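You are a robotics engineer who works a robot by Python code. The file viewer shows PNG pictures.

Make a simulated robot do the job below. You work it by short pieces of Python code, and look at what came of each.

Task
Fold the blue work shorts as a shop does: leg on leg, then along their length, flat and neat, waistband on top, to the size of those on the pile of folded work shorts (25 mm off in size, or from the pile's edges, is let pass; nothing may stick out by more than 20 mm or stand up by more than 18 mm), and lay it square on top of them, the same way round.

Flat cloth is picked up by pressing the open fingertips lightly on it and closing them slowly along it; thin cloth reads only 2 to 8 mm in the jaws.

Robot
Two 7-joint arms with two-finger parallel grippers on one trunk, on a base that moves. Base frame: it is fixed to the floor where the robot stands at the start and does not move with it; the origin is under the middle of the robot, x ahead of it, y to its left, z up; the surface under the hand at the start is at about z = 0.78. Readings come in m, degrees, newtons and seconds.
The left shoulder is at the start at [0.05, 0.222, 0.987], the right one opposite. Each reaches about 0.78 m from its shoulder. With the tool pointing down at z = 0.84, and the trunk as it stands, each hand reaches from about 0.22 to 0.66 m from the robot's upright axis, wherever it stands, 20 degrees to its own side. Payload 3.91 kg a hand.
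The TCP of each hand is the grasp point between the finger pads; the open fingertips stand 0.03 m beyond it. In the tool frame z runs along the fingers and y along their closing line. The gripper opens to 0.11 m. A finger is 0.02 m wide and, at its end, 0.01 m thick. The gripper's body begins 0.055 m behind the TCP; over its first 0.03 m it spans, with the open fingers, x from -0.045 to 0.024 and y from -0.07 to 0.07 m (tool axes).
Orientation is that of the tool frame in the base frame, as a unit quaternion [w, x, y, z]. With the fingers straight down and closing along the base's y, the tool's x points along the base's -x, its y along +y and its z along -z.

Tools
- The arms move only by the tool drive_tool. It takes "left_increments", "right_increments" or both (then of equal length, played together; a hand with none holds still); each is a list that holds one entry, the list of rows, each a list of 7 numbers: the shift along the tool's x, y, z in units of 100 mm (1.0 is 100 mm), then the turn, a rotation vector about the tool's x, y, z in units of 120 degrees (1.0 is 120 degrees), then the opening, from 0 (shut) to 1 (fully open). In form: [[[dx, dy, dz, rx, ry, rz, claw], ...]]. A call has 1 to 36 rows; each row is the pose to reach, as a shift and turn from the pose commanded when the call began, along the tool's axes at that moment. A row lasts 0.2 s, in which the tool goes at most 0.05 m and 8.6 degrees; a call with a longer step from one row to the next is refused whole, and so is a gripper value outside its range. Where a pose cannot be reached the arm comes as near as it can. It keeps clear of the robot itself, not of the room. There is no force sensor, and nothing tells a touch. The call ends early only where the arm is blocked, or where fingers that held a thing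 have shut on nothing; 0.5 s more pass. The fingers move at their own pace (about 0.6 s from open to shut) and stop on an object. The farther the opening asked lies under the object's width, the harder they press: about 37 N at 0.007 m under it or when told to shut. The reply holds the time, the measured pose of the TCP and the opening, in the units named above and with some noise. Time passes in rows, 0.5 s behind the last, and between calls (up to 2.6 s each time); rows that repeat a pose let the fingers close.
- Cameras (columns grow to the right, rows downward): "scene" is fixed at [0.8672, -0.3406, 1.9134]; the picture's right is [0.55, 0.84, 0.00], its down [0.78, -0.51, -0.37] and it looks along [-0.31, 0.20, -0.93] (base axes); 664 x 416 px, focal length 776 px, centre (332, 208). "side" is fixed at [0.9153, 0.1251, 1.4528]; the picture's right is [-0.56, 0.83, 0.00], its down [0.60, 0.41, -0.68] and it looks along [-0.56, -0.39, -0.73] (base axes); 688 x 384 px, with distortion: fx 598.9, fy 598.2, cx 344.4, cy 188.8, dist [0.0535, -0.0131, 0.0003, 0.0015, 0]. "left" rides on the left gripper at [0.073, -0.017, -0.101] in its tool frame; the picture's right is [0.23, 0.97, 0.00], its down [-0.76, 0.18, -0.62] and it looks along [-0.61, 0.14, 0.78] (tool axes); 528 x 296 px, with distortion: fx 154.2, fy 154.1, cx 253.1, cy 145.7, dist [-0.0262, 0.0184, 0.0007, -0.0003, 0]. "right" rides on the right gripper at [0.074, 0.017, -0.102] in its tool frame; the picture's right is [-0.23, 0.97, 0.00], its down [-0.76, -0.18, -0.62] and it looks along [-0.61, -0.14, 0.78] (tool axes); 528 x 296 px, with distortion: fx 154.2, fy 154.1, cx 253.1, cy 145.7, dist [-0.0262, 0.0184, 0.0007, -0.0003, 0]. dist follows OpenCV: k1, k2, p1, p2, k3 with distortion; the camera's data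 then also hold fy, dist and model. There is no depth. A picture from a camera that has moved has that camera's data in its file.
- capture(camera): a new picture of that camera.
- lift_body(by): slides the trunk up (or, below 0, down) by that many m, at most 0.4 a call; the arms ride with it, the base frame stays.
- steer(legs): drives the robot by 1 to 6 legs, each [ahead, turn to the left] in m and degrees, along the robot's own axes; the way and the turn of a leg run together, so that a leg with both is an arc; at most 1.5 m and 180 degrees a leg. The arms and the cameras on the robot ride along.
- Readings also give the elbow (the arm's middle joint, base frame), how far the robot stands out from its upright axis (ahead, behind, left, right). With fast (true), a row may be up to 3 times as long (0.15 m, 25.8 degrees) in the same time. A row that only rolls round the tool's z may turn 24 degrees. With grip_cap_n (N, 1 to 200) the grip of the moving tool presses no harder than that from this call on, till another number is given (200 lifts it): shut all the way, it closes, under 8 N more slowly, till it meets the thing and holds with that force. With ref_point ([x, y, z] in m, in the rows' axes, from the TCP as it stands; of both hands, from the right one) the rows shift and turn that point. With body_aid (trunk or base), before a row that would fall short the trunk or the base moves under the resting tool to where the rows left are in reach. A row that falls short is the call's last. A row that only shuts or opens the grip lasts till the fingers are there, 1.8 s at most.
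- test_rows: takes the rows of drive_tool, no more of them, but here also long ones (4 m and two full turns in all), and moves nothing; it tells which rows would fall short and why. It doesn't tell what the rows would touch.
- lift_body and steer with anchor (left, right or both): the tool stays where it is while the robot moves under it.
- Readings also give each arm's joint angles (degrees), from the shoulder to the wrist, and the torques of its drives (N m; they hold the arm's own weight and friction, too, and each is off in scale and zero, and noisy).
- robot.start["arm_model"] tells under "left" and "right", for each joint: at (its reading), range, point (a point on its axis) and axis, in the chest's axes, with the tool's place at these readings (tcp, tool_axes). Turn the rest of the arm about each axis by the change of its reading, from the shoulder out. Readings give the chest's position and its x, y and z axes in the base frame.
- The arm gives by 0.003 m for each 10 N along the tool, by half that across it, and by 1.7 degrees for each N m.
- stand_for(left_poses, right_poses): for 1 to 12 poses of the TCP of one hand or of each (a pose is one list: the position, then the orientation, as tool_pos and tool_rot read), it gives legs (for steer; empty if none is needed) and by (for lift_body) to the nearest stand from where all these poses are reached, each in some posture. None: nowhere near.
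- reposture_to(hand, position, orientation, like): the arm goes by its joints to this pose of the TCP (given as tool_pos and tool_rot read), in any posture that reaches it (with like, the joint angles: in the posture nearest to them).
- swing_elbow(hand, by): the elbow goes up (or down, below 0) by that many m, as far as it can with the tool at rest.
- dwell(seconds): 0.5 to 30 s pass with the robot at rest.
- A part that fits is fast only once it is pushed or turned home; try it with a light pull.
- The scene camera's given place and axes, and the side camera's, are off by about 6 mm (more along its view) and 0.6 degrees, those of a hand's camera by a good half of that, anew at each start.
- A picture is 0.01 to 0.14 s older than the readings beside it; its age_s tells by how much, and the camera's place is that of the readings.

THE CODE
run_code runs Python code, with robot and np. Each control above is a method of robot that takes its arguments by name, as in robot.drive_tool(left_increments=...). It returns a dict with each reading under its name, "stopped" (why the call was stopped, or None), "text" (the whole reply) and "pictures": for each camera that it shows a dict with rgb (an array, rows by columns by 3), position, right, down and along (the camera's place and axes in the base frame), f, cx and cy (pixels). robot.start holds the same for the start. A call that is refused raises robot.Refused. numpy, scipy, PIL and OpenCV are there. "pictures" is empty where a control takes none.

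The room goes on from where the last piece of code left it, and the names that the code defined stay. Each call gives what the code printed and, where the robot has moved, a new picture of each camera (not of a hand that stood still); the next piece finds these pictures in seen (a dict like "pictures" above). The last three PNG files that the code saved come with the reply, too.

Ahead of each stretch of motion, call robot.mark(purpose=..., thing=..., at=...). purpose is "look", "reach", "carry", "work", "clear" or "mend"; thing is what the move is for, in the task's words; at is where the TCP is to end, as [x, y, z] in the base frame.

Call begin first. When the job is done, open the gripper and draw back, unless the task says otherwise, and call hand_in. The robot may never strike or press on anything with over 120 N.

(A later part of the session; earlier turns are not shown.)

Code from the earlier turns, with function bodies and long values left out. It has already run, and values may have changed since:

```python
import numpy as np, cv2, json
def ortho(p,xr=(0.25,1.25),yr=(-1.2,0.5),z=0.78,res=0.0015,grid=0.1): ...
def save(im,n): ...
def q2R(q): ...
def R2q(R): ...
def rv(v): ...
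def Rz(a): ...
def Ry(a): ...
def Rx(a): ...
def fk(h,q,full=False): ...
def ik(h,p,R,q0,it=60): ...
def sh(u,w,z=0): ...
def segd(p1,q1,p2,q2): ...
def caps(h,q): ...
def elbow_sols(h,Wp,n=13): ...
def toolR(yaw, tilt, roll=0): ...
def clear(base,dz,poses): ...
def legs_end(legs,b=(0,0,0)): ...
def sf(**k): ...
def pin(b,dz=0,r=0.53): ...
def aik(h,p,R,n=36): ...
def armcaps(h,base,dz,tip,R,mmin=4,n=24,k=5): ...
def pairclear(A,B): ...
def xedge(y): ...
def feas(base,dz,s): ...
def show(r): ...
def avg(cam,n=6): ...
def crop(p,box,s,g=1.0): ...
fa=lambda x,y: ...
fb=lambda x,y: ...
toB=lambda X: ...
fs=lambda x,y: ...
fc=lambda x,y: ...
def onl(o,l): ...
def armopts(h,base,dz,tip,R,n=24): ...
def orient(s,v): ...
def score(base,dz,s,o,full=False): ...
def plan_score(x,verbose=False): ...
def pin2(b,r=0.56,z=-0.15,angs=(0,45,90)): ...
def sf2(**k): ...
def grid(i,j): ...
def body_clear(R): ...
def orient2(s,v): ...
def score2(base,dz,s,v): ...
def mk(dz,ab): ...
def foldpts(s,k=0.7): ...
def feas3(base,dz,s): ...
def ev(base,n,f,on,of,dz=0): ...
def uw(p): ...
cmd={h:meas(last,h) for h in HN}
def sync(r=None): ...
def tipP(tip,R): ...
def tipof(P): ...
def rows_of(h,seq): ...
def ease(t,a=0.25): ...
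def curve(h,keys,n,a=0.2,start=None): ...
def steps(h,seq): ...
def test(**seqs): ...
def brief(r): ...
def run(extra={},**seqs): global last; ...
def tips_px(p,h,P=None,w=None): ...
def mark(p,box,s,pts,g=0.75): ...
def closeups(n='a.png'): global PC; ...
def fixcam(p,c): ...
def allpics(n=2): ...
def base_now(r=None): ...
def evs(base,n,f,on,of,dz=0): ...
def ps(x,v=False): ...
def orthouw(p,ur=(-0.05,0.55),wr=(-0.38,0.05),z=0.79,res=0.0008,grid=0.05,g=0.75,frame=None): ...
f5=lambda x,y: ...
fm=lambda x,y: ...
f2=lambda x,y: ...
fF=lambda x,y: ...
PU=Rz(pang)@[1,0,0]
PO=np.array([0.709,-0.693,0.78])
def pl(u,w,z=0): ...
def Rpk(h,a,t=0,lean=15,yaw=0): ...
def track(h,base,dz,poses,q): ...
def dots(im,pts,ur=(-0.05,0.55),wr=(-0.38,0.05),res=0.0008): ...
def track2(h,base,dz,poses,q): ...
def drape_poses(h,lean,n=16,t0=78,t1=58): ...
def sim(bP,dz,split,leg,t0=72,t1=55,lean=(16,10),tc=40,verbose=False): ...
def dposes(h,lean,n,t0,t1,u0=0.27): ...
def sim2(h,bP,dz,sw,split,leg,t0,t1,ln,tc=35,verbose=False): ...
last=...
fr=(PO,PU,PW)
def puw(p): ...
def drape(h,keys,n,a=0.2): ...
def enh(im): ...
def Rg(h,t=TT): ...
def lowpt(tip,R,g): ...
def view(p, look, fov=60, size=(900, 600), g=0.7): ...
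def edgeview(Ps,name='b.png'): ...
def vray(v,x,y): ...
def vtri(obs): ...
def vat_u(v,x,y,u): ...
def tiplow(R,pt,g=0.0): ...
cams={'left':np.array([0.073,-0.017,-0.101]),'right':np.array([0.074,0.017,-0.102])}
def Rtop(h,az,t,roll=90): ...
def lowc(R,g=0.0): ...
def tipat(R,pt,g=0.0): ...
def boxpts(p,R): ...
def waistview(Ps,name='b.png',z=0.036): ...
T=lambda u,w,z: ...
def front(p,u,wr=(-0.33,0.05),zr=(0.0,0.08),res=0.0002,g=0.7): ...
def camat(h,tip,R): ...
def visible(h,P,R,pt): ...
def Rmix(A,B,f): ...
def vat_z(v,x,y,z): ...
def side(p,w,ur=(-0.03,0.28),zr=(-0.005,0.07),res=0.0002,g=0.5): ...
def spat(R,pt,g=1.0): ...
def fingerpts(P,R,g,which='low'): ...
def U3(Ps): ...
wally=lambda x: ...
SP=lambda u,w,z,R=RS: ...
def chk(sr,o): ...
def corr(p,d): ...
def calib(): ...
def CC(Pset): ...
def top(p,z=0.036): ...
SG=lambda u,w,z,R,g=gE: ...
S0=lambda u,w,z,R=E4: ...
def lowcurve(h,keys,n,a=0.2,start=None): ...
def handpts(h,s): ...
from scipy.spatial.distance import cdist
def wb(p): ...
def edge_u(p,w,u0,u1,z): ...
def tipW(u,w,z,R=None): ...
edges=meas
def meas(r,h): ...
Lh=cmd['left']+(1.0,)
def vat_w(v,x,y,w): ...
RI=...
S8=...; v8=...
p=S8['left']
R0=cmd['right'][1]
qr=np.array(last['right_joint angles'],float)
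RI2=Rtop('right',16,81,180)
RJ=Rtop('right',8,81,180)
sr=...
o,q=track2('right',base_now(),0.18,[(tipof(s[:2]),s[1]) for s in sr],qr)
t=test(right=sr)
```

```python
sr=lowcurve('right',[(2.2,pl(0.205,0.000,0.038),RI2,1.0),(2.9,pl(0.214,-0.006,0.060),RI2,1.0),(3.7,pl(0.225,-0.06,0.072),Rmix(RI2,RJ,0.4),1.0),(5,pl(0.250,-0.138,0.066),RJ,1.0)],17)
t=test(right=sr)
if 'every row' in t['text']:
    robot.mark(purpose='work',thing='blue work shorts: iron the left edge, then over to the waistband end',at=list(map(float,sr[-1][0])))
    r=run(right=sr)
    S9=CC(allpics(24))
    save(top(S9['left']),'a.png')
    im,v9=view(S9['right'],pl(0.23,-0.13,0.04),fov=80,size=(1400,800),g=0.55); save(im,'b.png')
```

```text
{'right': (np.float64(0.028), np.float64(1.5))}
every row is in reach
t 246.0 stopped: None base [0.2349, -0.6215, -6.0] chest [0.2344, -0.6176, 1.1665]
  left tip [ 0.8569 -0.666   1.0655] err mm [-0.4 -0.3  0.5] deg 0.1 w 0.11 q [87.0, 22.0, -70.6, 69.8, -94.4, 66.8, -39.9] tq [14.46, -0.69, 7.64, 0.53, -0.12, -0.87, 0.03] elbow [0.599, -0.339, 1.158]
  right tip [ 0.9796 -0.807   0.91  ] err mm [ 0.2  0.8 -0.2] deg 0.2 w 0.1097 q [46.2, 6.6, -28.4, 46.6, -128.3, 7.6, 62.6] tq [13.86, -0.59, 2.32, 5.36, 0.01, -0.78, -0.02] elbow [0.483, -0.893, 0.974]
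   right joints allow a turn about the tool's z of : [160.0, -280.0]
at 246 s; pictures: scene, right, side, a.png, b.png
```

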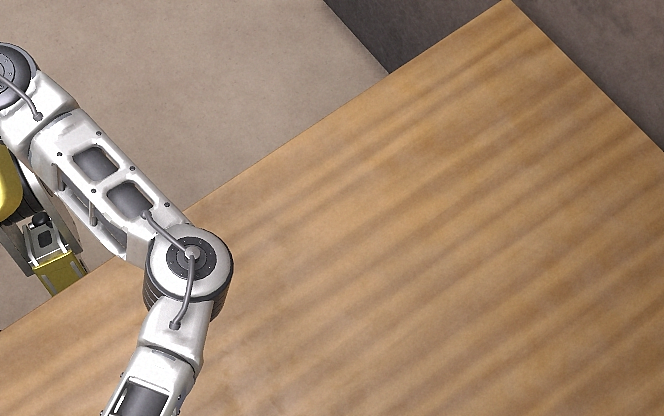

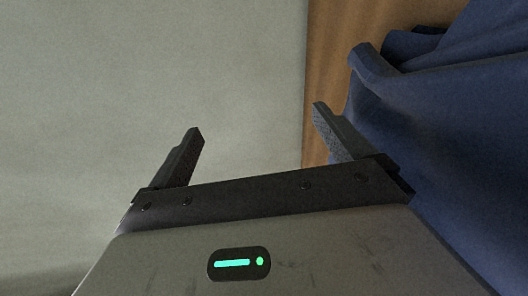

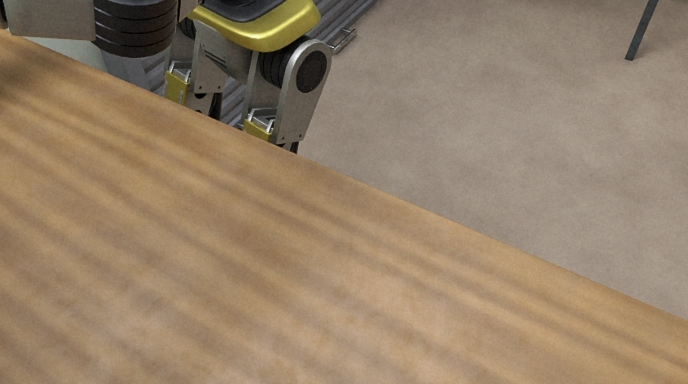

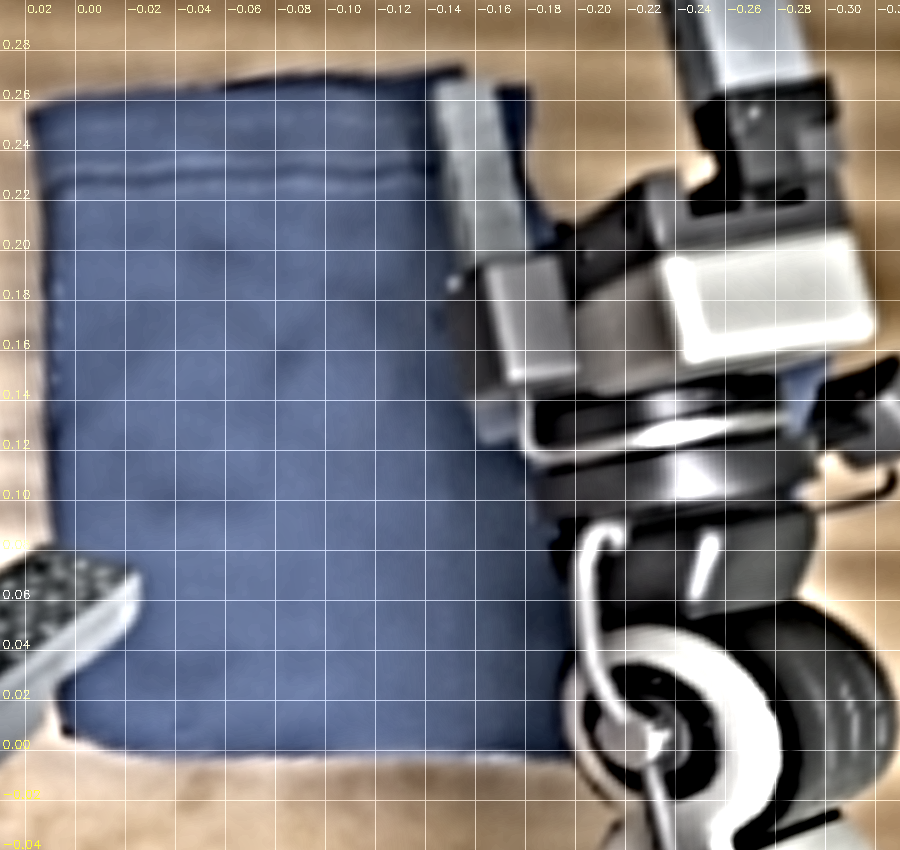

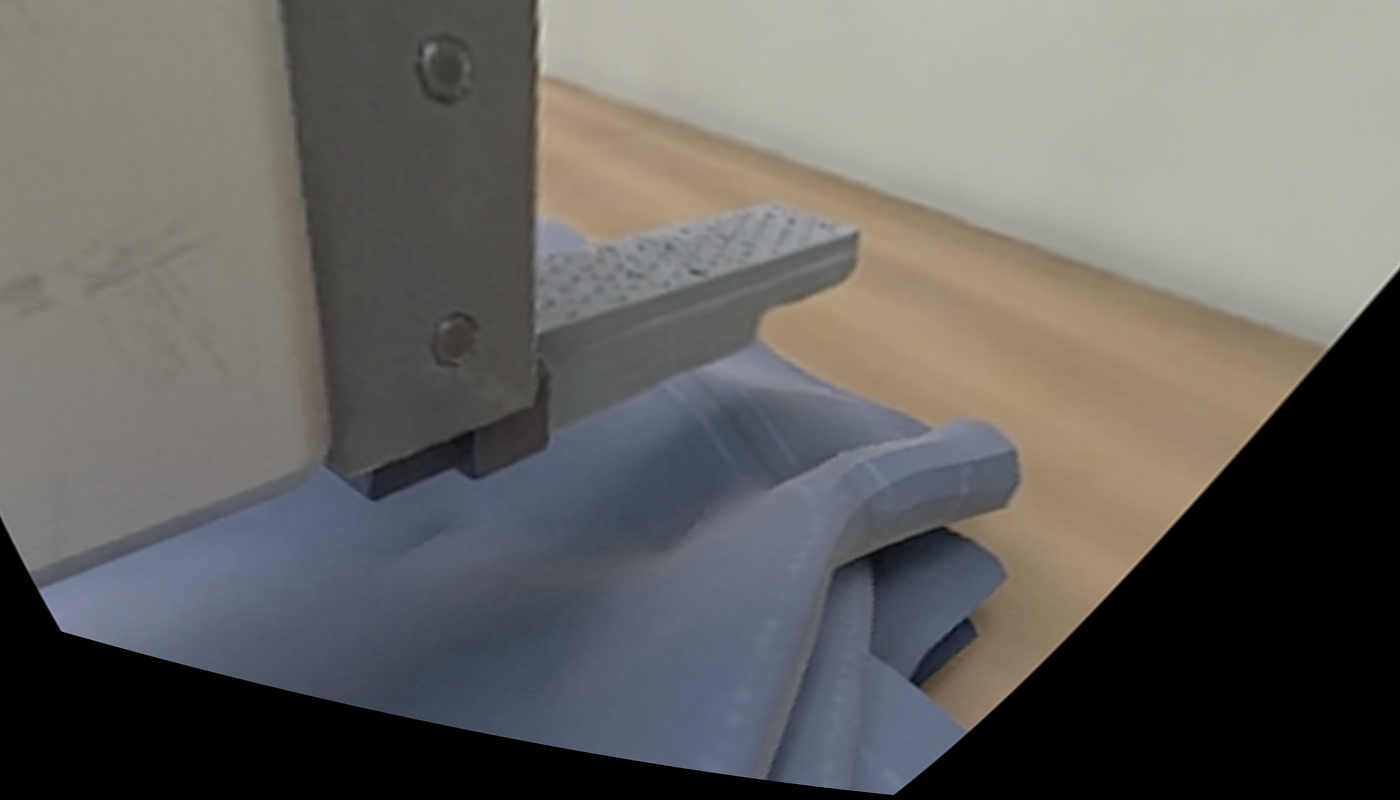

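```python
def vat_u(v,x,y,u):
    c,d=vray(v,x,y); t=(u-(c-PO)@PU)/(d@PU); return puw(c+t*d)
cL=S8['left']['position']
def tri_top(v,x,y,u,w,z=0.036,c0=cL):
    d0=pl(u,w,z)-c0; d0/=np.linalg.norm(d0); c1,d1=vray(v,x,y); d1=d1/np.linalg.norm(d1)
    A_=np.zeros((3,3)); b=np.zeros(3)
    for c,d in((c0,d0),(c1,d1)):
        M=np.eye(3)-np.outer(d,d); A_+=M; b+=M@c
    X=np.linalg.solve(A_,b); return puw(X).round(4),round(float(np.linalg.norm(np.cross(X-c1,d1)))*1000,1)
print(tri_top(v9,1015,455,0.265,-0.181)); print(tri_top(v9,968,420,0.265,-0.174)); print(tri_top(v9,860,465,0.230,-0.170))
for x,y in((968,420),(1015,455),(1010,503),(930,425),(880,405),(760,342)):
    print((x,y),[vat_u(v9,x,y,u).round(3).tolist() for u in(0.256,0.262)])
for x,y in((860,462),(835,545),(795,470),(690,385)):
    print((x,y),[vat_u(v9,x,y,u).round(3).tolist() for u in(0.222,0.228)])
```

```text
(array([ 0.2639, -0.1796,  0.0378]), 0.5)
(array([ 0.262 , -0.1703,  0.0419]), 0.9)
(array([ 0.2294, -0.1671,  0.0451]), 2.3)
(968, 420) [[0.256, -0.173, 0.046], [0.262, -0.17, 0.041]]
(1015, 455) [[0.256, -0.182, 0.043], [0.262, -0.18, 0.039]]
(1010, 503) [[0.256, -0.184, 0.033], [0.262, -0.181, 0.028]]
(930, 425) [[0.256, -0.165, 0.04], [0.262, -0.162, 0.036]]
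(880, 405) [[0.256, -0.154, 0.039], [0.262, -0.15, 0.034]]
(760, 342) [[0.256, -0.121, 0.039], [0.262, -0.115, 0.034]]
(860, 462) [[0.222, -0.174, 0.055], [0.228, -0.17, 0.05]]
(835, 545) [[0.222, -0.172, 0.036], [0.228, -0.168, 0.029]]
(795, 470) [[0.222, -0.162, 0.046], [0.228, -0.157, 0.04]]
(690, 385) [[0.222, -0.136, 0.05], [0.228, -0.129, 0.044]]
at 246 s; pictures: none, as the robot has not moved
```

```python
R0=cmd['right'][1]; qr=np.array(last['right_joint angles'],float)
RK=Rtop('right',11,81,180)
sr=lowcurve('right',[(1.1,pl(0.250,-0.128,0.038),RJ,1.0),(2.9,pl(0.250,-0.174,0.036),RJ,1.0),(3.7,pl(0.246,-0.180,0.064),RJ,1.0),(4.5,pl(0.19,-0.195,0.078),RJ,1.0),(6.8,pl(-0.035,-0.24,0.070),RK,1.0),(8,pl(-0.062,-0.245,0.016),RK,1.0)],27,a=0.12)
o,q=track2('right',base_now(),0.18,[(tipof(s[:2]),s[1]) for s in sr],qr)
chk(sr,o); t=test(right=sr)
print(puw(sr[-1][0]+sr[-1][1]@cams['right']))
print([ (round(float(U3(fingerpts(*s))[:,0].max()),3),round(float(U3(fingerpts(*s))[:,2].min()),3)) for s in sr])
```

```text
fing maxw -0.127 minz 0.062 body z over cloth 0.073 cam-wall 0.263 wrist-wall 0.322 ([46, 7, -29, 46, -128, 7, 62], [0.48, -0.89, 0.97], 30, np.float64(0.0))
fing maxw -0.124 minz 0.057 body z over cloth 0.067 cam-wall 0.265 wrist-wall 0.325 ([47, 7, -31, 45, -126, 6, 62], [0.48, -0.89, 0.98], 30, np.float64(0.0))
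fing maxw -0.121 minz 0.048 body z over cloth 0.058 cam-wall 0.269 wrist-wall 0.329 ([48, 7, -36, 43, -122, 3, 63], [0.49, -0.89, 0.98], 30, np.float64(0.0))
fing maxw -0.118 minz 0.039 body z over cloth 0.050 cam-wall 0.271 wrist-wall 0.331 ([49, 8, -42, 41, -119, -1, 65], [0.49, -0.9, 0.98], 31, np.float64(0.0))
fing maxw -0.118 minz 0.036 body z over cloth 0.046 cam-wall 0.271 wrist-wall 0.331 ([50, 9, -45, 39, -118, -2, 66], [0.49, -0.9, 0.99], 32, np.float64(0.0))
fing maxw -0.122 minz 0.035 body z over cloth 0.046 cam-wall 0.267 wrist-wall 0.327 ([51, 10, -48, 39, -117, -3, 69], [0.49, -0.9, 0.99], 33, np.float64(0.0))
fing maxw -0.132 minz 0.035 body z over cloth 0.045 cam-wall 0.257 wrist-wall 0.317 ([53, 11, -55, 38, -116, -5, 74], [0.5, -0.91, 1.0], 34, np.float64(0.0))
fing maxw -0.144 minz 0.034 body z over cloth 0.045 cam-wall 0.246 wrist-wall 0.305 ([55, 13, -62, 37, -115, -7, 80], [0.5, -0.92, 1.01], 35, np.float64(0.0))
fing maxw -0.155 minz 0.034 body z over cloth 0.044 cam-wall 0.234 wrist-wall 0.294 ([57, 15, -67, 36, -116, -9, 86], [0.5, -0.93, 1.01], 34, np.float64(0.0))
fing maxw -0.163 minz 0.034 body z over cloth 0.044 cam-wall 0.226 wrist-wall 0.286 ([58, 15, -71, 35, -117, -11, 91], [0.5, -0.93, 1.02], 33, np.float64(0.0))
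fing maxw -0.166 minz 0.039 body z over cloth 0.050 cam-wall 0.223 wrist-wall 0.283 ([58, 16, -70, 37, -116, -9, 89], [0.5, -0.94, 1.02], 35, np.float64(0.0))
fing maxw -0.168 minz 0.055 body z over cloth 0.065 cam-wall 0.221 wrist-wall 0.281 ([55, 18, -60, 42, -115, -4, 81], [0.49, -0.94, 1.01], 40, np.float64(0.0))
fing maxw -0.172 minz 0.065 body z over cloth 0.076 cam-wall 0.217 wrist-wall 0.277 ([51, 18, -49, 47, -118, 1, 74], [0.48, -0.95, 1.0], 41, np.float64(0.0))
fing maxw -0.178 minz 0.073 body z over cloth 0.083 cam-wall 0.211 wrist-wall 0.270 ([42, 17, -31, 59, -129, 11, 71], [0.45, -0.94, 0.96], 35, np.float64(0.0))
fing maxw -0.185 minz 0.076 body z over cloth 0.086 cam-wall 0.203 wrist-wall 0.263 ([34, 19, -24, 70, -136, 16, 74], [0.43, -0.95, 0.94], 28, np.float64(0.0))
fing maxw -0.192 minz 0.076 body z over cloth 0.086 cam-wall 0.194 wrist-wall 0.253 ([28, 22, -21, 79, -137, 18, 76], [0.4, -0.96, 0.93], 27, np.float64(0.0))
fing maxw -0.200 minz 0.075 body z over cloth 0.086 cam-wall 0.185 wrist-wall 0.243 ([21, 25, -18, 88, -138, 20, 78], [0.36, -0.98, 0.92], 26, np.float64(0.0))
fing maxw -0.208 minz 0.074 body z over cloth 0.085 cam-wall 0.175 wrist-wall 0.233 ([13, 30, -15, 96, -137, 20, 79], [0.32, -0.99, 0.92], 27, np.float64(0.0))
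fing maxw -0.216 minz 0.073 body z over cloth 0.084 cam-wall 0.166 wrist-wall 0.223 ([5, 34, -12, 104, -135, 19, 80], [0.28, -1.01, 0.92], 29, np.float64(0.0))
fing maxw -0.222 minz 0.072 body z over cloth 0.082 cam-wall 0.158 wrist-wall 0.214 ([-3, 38, -9, 109, -133, 16, 81], [0.25, -1.03, 0.93], 31, np.float64(0.0))
fing maxw -0.227 minz 0.070 body z over cloth 0.080 cam-wall 0.151 wrist-wall 0.207 ([-9, 42, -6, 113, -131, 13, 81], [0.22, -1.04, 0.95], 31, np.float64(0.0))
fing maxw -0.230 minz 0.067 body z over cloth 0.078 cam-wall 0.147 wrist-wall 0.202 ([-13, 45, -5, 114, -129, 10, 81], [0.21, -1.05, 0.96], 30, np.float64(0.0))
fing maxw -0.232 minz 0.058 body z over cloth 0.068 cam-wall 0.145 wrist-wall 0.200 ([-16, 47, -5, 114, -129, 7, 81], [0.2, -1.05, 0.96], 30, np.float64(0.0))
fing maxw -0.234 minz 0.042 body z over cloth 0.052 cam-wall 0.143 wrist-wall 0.198 ([-18, 48, -7, 112, -128, 2, 80], [0.2, -1.06, 0.97], 32, np.float64(0.0))
fing maxw -0.235 minz 0.026 body z over cloth 0.037 cam-wall 0.143 wrist-wall 0.197 ([-18, 49, -10, 110, -128, -2, 80], [0.2, -1.06, 0.97], 34, np.float64(0.0))
fing maxw -0.235 minz 0.017 body z over cloth 0.027 cam-wall 0.142 wrist-wall 0.197 ([-17, 50, -12, 109, -128, -4, 80], [0.2, -1.06, 0.98], 35, np.float64(0.0))
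fing maxw -0.235 minz 0.014 body z over cloth 0.024 cam-wall 0.142 wrist-wall 0.197 ([-17, 50, -13, 108, -128, -4, 80], [0.2, -1.06, 0.98], 36, np.float64(0.0))
{'right': (np.float64(0.041), np.float64(0.4))}
every row is in reach
[-0.1685 -0.3411  0.0841]
[(0.253, 0.062), (0.253, 0.057), (0.253, 0.048), (0.253, 0.039), (0.253, 0.036), (0.253, 0.035), (0.253, 0.035), (0.253, 0.034), (0.253, 0.034), (0.253, 0.034), (0.252, 0.039), (0.251, 0.055), (0.245, 0.065), (0.222, 0.073), (0.193, 0.076), (0.161, 0.076), (0.124, 0.075), (0.084, 0.074), (0.044, 0.073), (0.009, 0.072), (-0.018, 0.07), (-0.034, 0.067), (-0.045, 0.058), (-0.053, 0.042), (-0.057, 0.026), (-0.058, 0.017), (-0.059, 0.014)]
at 246 s; pictures: scene, side
```

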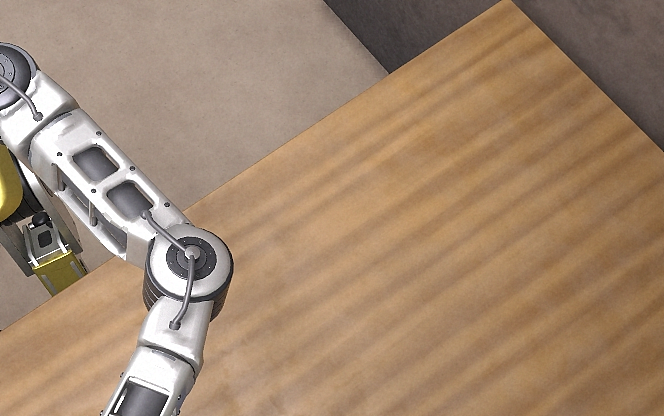

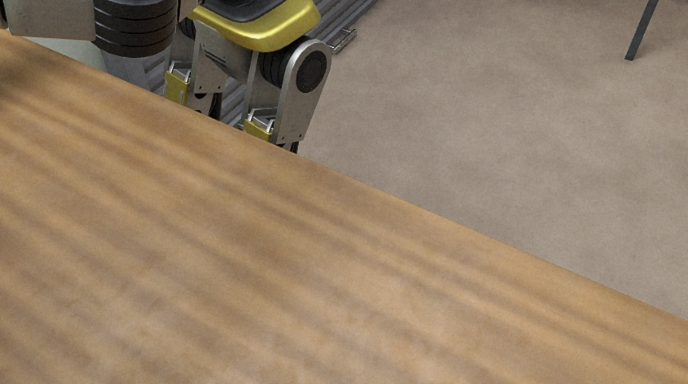

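```python
RK=Rtop('right',9,81,180)
sr=lowcurve('right',[(1.1,pl(0.250,-0.128,0.038),RJ,1.0),(2.9,pl(0.250,-0.174,0.036),RJ,1.0),(3.7,pl(0.246,-0.180,0.064),RJ,1.0),(4.5,pl(0.19,-0.195,0.078),RJ,1.0),(6.8,pl(-0.035,-0.232,0.070),RK,1.0),(8,pl(-0.062,-0.236,0.016),RK,1.0)],27,a=0.12)
t=test(right=sr)
if 'every row' in t['text']:
    robot.mark(purpose='work',thing='blue work shorts: iron the waistband end flat, then draw back',at=list(map(float,sr[-1][0])))
    r=run(right=sr)
    S10=CC(allpics(24))
    save(top(S10['left']),'a.png')
    im,v10=view(S10['right'],pl(0.10,-0.14,0.035),fov=76,size=(1600,500),g=0.55); save(im,'b.png')
    edges(S10)
```

```text
{'right': (np.float64(0.041), np.float64(0.1))}
every row is in reach
t 251.8 stopped: None base [0.2349, -0.6215, -6.0] chest [0.2344, -0.6177, 1.167]
  left tip [ 0.857  -0.6659  1.0655] err mm [-0.3 -0.2  0.5] deg 0.1 w 0.11 q [86.9, 22.0, -70.6, 69.9, -94.4, 66.7, -39.9] tq [14.56, -0.61, 7.57, 0.51, -0.09, -0.88, 0.06] elbow [0.599, -0.338, 1.158]
  right tip [ 0.6772 -0.9299  0.8604] err mm [0.8 0.9 0.2] deg 0.1 w 0.1097 q [-18.6, 42.2, -7.9, 110.4, -129.9, 1.5, 76.2] tq [2.94, 5.89, 3.56, 4.15, 0.06, -0.93, -0.07] elbow [0.188, -1.035, 0.95]
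   right joints allow a turn about the tool's z of : [140.0, -280.0]
nose [-0.0048, -0.0054, -0.0046, -0.0046, -0.0054] far [0.2704, 0.2732, 0.2748, 0.2762, 0.2762, 0.2768, 0.2782]
at 252 s; pictures: scene, right, side, a.png, b.png
```

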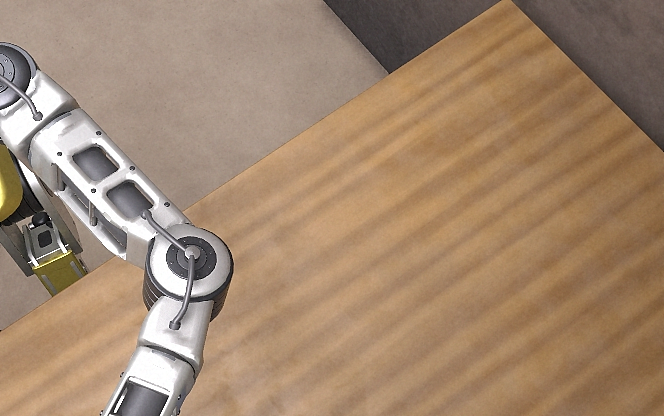

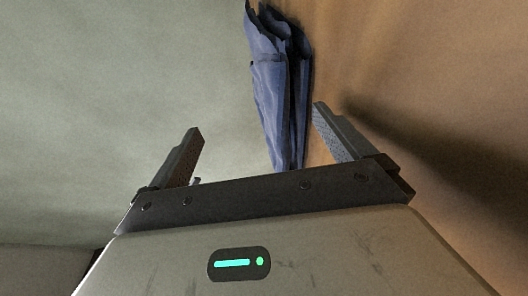

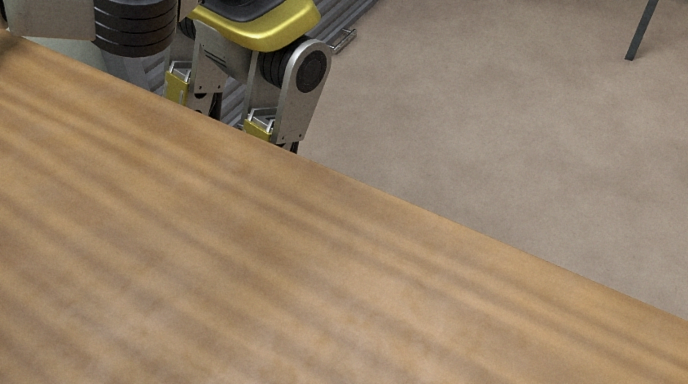

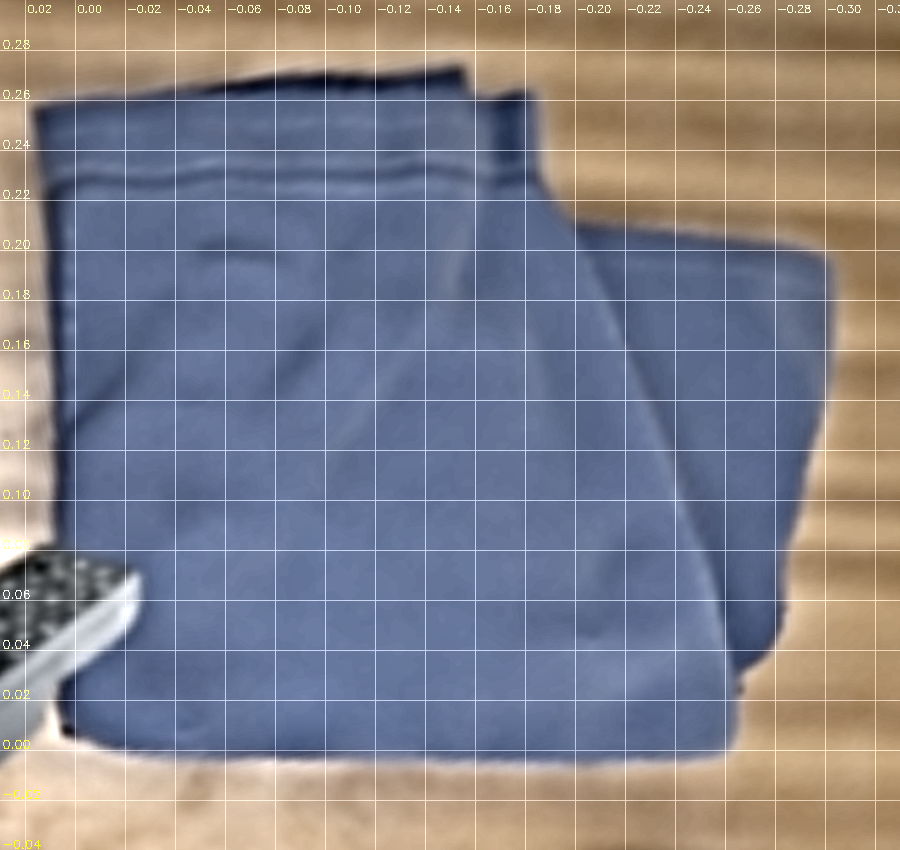

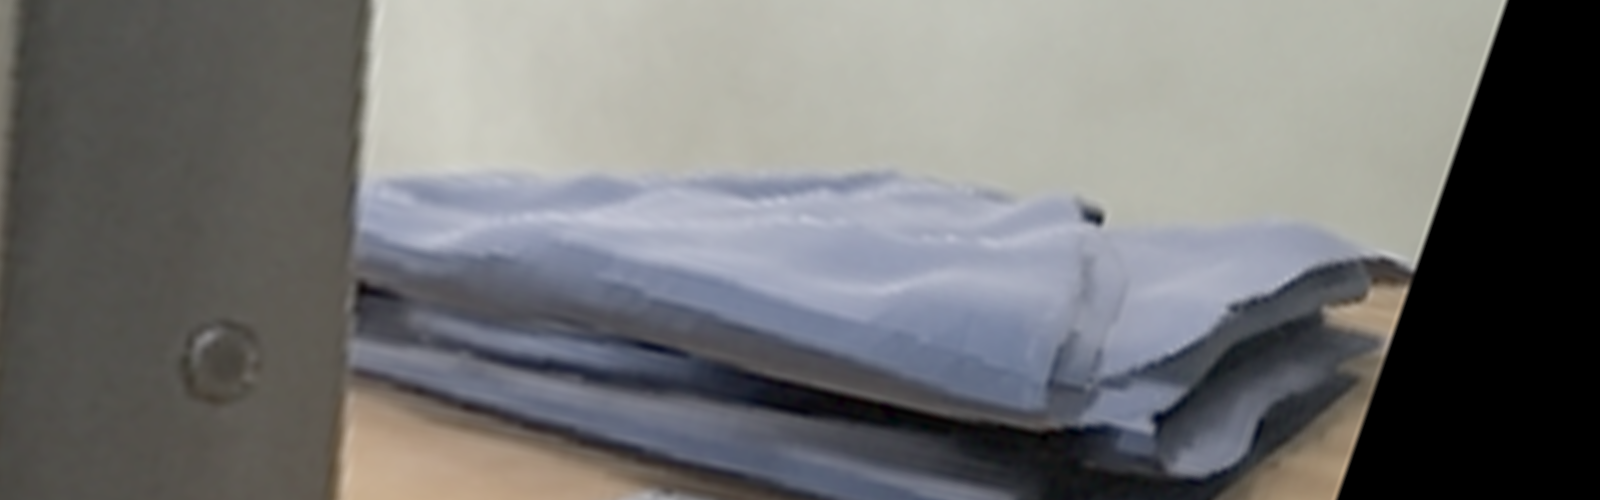

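```python
P10=CC(allpics(48))
im,v=view(P10['right'],pl(0.10,-0.07,0.045),fov=36,size=(1600,420),g=0.55); imA,vA=im,v
im,v=view(P10['right'],pl(0.16,-0.23,0.042),fov=36,size=(1600,420),g=0.55); imB,vB=im,v
save(np.vstack([imA,imB]),'a.png')
def vat_d(v,x,y,dist):
    c,d=vray(v,x,y); return puw(c+d*dist/np.linalg.norm(d[:2]))
im,v10=view(P10['right'],pl(0.10,-0.14,0.035),fov=76,size=(1600,500),g=1.0)
for x in range(400,1400,50):
    col=im[:,x-2:x+3,0].astype(float).mean(1); bg=np.median(col[100:150]); 
    i=150+np.argmax(col[150:]<bg-0.5*(bg-col[215:235].min() if x<1100 else bg-col[255:275].min()))
    print(x,i,[vat_d(v10,x,i,d).round(3).tolist() for d in(0.30,0.35,0.40,0.45)])
```

```text
400 177 [[-0.004, -0.08, 0.063], [0.023, -0.038, 0.059], [0.051, 0.003, 0.056], [0.078, 0.045, 0.052]]
450 174 [[0.006, -0.087, 0.063], [0.036, -0.047, 0.06], [0.065, -0.006, 0.056], [0.094, 0.034, 0.053]]
500 175 [[0.017, -0.096, 0.063], [0.048, -0.056, 0.059], [0.079, -0.017, 0.056], [0.11, 0.022, 0.052]]
550 184 [[0.027, -0.104, 0.06], [0.06, -0.066, 0.056], [0.093, -0.029, 0.052], [0.126, 0.009, 0.048]]
600 173 [[0.038, -0.114, 0.063], [0.072, -0.078, 0.059], [0.107, -0.042, 0.056], [0.141, -0.006, 0.052]]
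650 178 [[0.048, -0.124, 0.061], [0.084, -0.089, 0.057], [0.12, -0.055, 0.054], [0.156, -0.021, 0.05]]
700 173 [[0.057, -0.134, 0.062], [0.095, -0.102, 0.059], [0.133, -0.069, 0.055], [0.171, -0.037, 0.052]]
750 174 [[0.066, -0.146, 0.062], [0.106, -0.115, 0.058], [0.145, -0.084, 0.055], [0.185, -0.054, 0.051]]
800 173 [[0.075, -0.158, 0.062], [0.116, -0.129, 0.059], [0.157, -0.1, 0.055], [0.198, -0.071, 0.052]]
850 173 [[0.083, -0.17, 0.062], [0.126, -0.143, 0.059], [0.168, -0.116, 0.055], [0.21, -0.09, 0.052]]
900 172 [[0.091, -0.182, 0.063], [0.134, -0.158, 0.059], [0.178, -0.133, 0.056], [0.221, -0.108, 0.052]]
950 183 [[0.098, -0.195, 0.06], [0.142, -0.172, 0.056], [0.187, -0.15, 0.052], [0.232, -0.127, 0.048]]
1000 190 [[0.104, -0.208, 0.058], [0.149, -0.188, 0.054], [0.195, -0.167, 0.049], [0.241, -0.147, 0.045]]
1050 199 [[0.109, -0.221, 0.056], [0.156, -0.203, 0.051], [0.202, -0.184, 0.046], [0.249, -0.166, 0.041]]
1100 206 [[0.114, -0.234, 0.054], [0.161, -0.218, 0.049], [0.209, -0.202, 0.044], [0.256, -0.186, 0.039]]
1150 228 [[0.118, -0.247, 0.048], [0.166, -0.233, 0.042], [0.214, -0.219, 0.036], [0.262, -0.205, 0.03]]
1200 229 [[0.121, -0.259, 0.048], [0.17, -0.248, 0.042], [0.218, -0.236, 0.037], [0.267, -0.224, 0.031]]
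1250 222 [[0.124, -0.272, 0.051], [0.173, -0.262, 0.045], [0.222, -0.252, 0.04], [0.271, -0.242, 0.034]]
1300 237 [[0.126, -0.284, 0.048], [0.176, -0.276, 0.042], [0.225, -0.268, 0.035], [0.274, -0.261, 0.029]]
1350 258 [[0.128, -0.296, 0.043], [0.177, -0.29, 0.036], [0.227, -0.284, 0.029], [0.277, -0.278, 0.022]]
at 252 s; pictures: a.png
```

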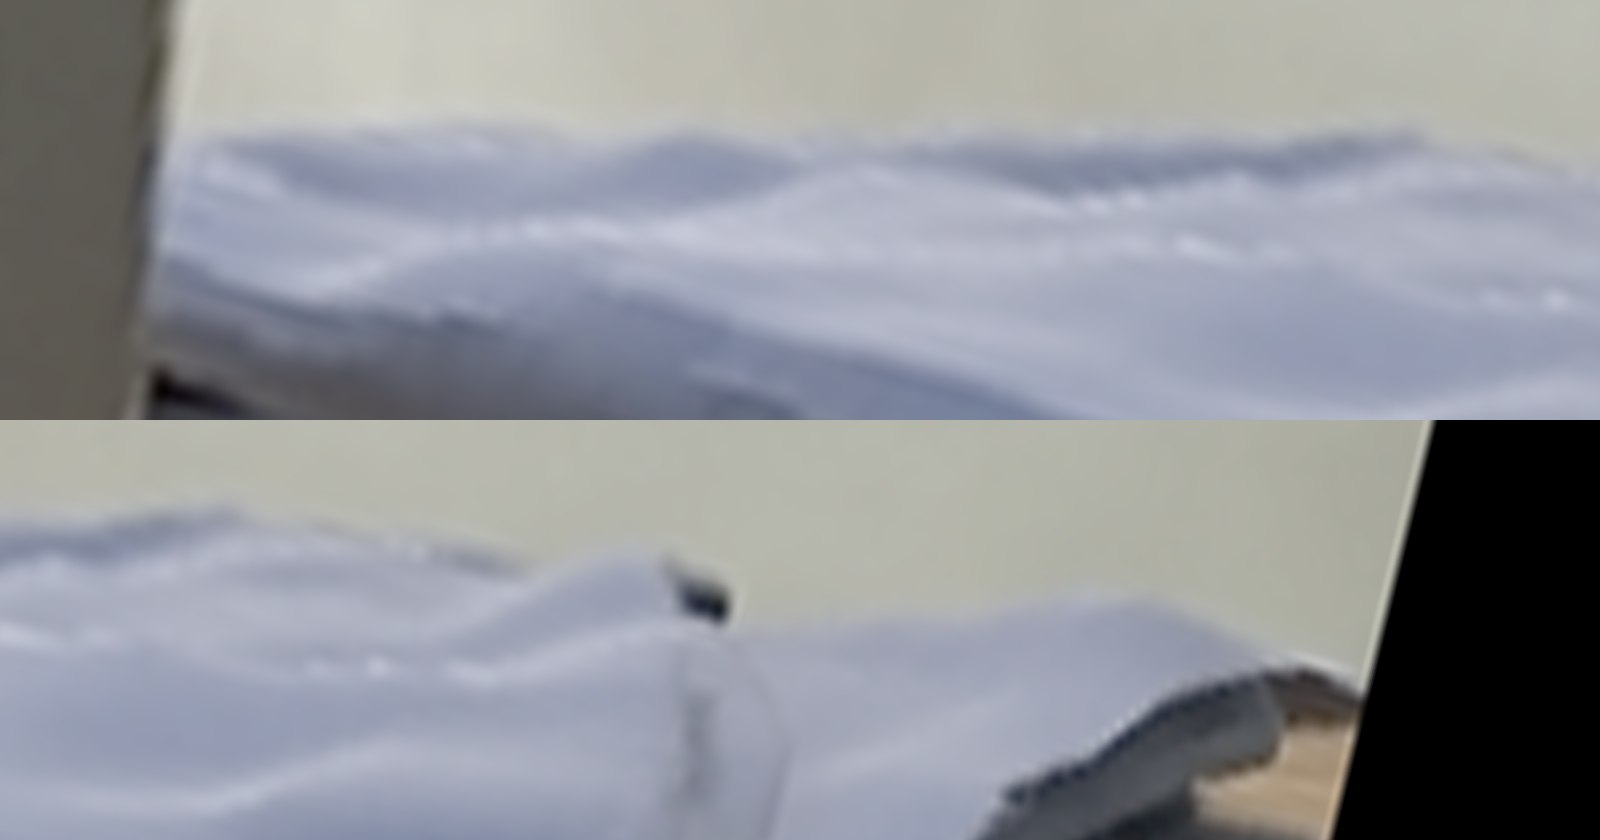

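```python
R0=cmd['right'][1]; qr=np.array(last['right_joint angles'],float)
for az in (16,20):
    RI=Rtop('right',az,82,180)
    sr=lowcurve('right',[(1.1,pl(-0.052,-0.205,0.062),Rmix(R0,RI,0.4),1.0),(2.6,pl(0.02,-0.08,0.082),RI,1.0),(3.7,pl(0.060,0.000,0.072),RI,1.0),(5,pl(0.062,0.004,0.031),RI,1.0)],16,a=0.15)
    o,q=track2('right',base_now(),0.18,[(tipof(s[:2]),s[1]) for s in sr],qr)
    print(az,o[-1],min(x[2] for x in o)); t=test(right=sr)
    print(min(cdist(handpts('left',Lh),handpts('right',b)).min() for b in sr),puw(sr[-1][0]+sr[-1][1]@cams['right']))
    print([ (round(float(U3(fingerpts(*s))[:,0].max()),3),round(float(U3(fingerpts(*s))[:,2].min()),3)) for s in sr])
    print(U3(fingerpts(*sr[-1]))[1::2].round(3))
```

```text
16 ([3, -4, -19, 97, -159, 20, 67], [0.3, -0.82, 0.87], 5, np.float64(0.0)) 2
{'right': (np.float64(0.041), np.float64(1.0))}
right hand would fall short: row 11, 12, 13, 14, 15, 16 (row 11: the arm would meet the robot's body; short by 0.011 m and 0.0 degrees; another posture of the arm reaches the last pose; with body_aid the robot looks for a place from which the rows are in reach)
0.05876920912479139 [-0.0368 -0.1013  0.0969]
[(-0.059, 0.018), (-0.058, 0.03), (-0.054, 0.046), (-0.05, 0.058), (-0.04, 0.066), (-0.022, 0.072), (-0.0, 0.077), (0.02, 0.079), (0.036, 0.079), (0.053, 0.076), (0.063, 0.071), (0.065, 0.065), (0.066, 0.054), (0.066, 0.041), (0.066, 0.032), (0.066, 0.029)]
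[[ 0.059  0.014  0.031]
 [ 0.041  0.009  0.029]
 [ 0.011 -0.     0.03 ]
 [-0.019 -0.009  0.03 ]
 [ 0.065 -0.006  0.031]
 [ 0.047 -0.011  0.029]
 [ 0.016 -0.02   0.03 ]
 [-0.013 -0.028  0.03 ]]
20 ([6, 4, -24, 97, -156, 19, 73], [0.31, -0.86, 0.87], 8, np.float64(0.0)) 6
{'right': (np.float64(0.041), np.float64(1.6))}
every row is in reach
0.05892092264122133 [-0.0292 -0.108   0.0969]
[(-0.059, 0.018), (-0.058, 0.03), (-0.054, 0.046), (-0.049, 0.058), (-0.04, 0.066), (-0.022, 0.072), (0.0, 0.077), (0.02, 0.079), (0.037, 0.079), (0.054, 0.076), (0.064, 0.071), (0.065, 0.065), (0.066, 0.054), (0.067, 0.041), (0.067, 0.032), (0.067, 0.029)]
[[ 0.059  0.013  0.031]
 [ 0.041  0.007  0.029]
 [ 0.011 -0.004  0.03 ]
 [-0.017 -0.014  0.03 ]
 [ 0.065 -0.005  0.031]
 [ 0.048 -0.012  0.029]
 [ 0.018 -0.023  0.03 ]
 [-0.011 -0.033  0.03 ]]
at 252 s; pictures: scene, side
```

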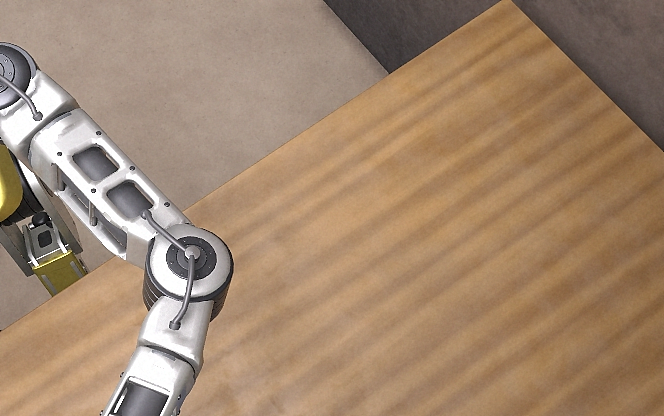

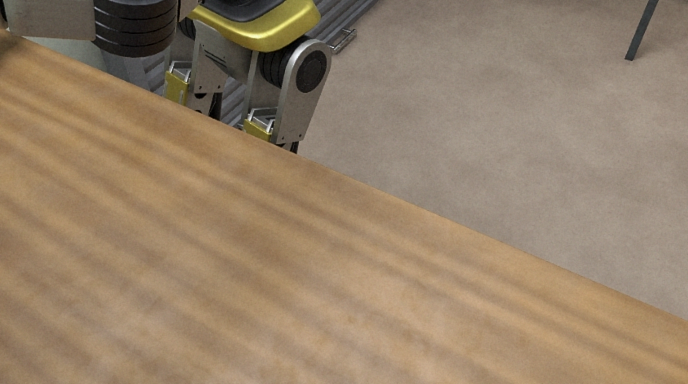

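```python
RI=Rtop('right',20,82,180)
sr=lowcurve('right',[(1.1,pl(-0.052,-0.205,0.062),Rmix(R0,RI,0.4),1.0),(2.6,pl(0.02,-0.08,0.082),RI,1.0),(3.7,pl(0.066,-0.004,0.072),RI,1.0),(5,pl(0.068,-0.001,0.032),RI,1.0)],16,a=0.15)
t=test(right=sr)
if 'every row' in t['text']:
    robot.mark(purpose='work',thing='blue work shorts: pat the folded left edge to set its crease',at=list(map(float,sr[-1][0])))
    r=run(right=sr)
    S11=CC(allpics(24))
    save(top(S11['left']),'a.png')
    im,v11=view(S11['right'],pl(0.12,-0.02,0.04),fov=80,size=(1400,600),g=0.55); save(im,'b.png')
```

```text
{'right': (np.float64(0.041), np.float64(1.6))}
every row is in reach
t 255.5 stopped: None base [0.2349, -0.6215, -6.0] chest [0.2341, -0.6176, 1.1669]
  left tip [ 0.8567 -0.6659  1.0656] err mm [-0.6 -0.2  0.6] deg 0.1 w 0.11 q [86.9, 22.0, -70.6, 69.8, -94.4, 66.7, -39.9] tq [14.26, -0.25, 7.62, 0.45, -0.1, -0.88, 0.04] elbow [0.599, -0.339, 1.158]
  right tip [ 0.7857 -0.6838  0.8773] err mm [0.6 1.  1. ] deg 0.3 w 0.1093 q [5.9, 0.4, -20.1, 95.7, -149.4, 21.6, 62.1] tq [6.22, -1.04, 0.45, 4.08, 0.12, -0.42, -0.04] elbow [0.31, -0.845, 0.873]
   right joints allow a turn about the tool's z of : [10.0, -260.0]
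at 255 s; pictures: scene, right, side, a.png, b.png
```

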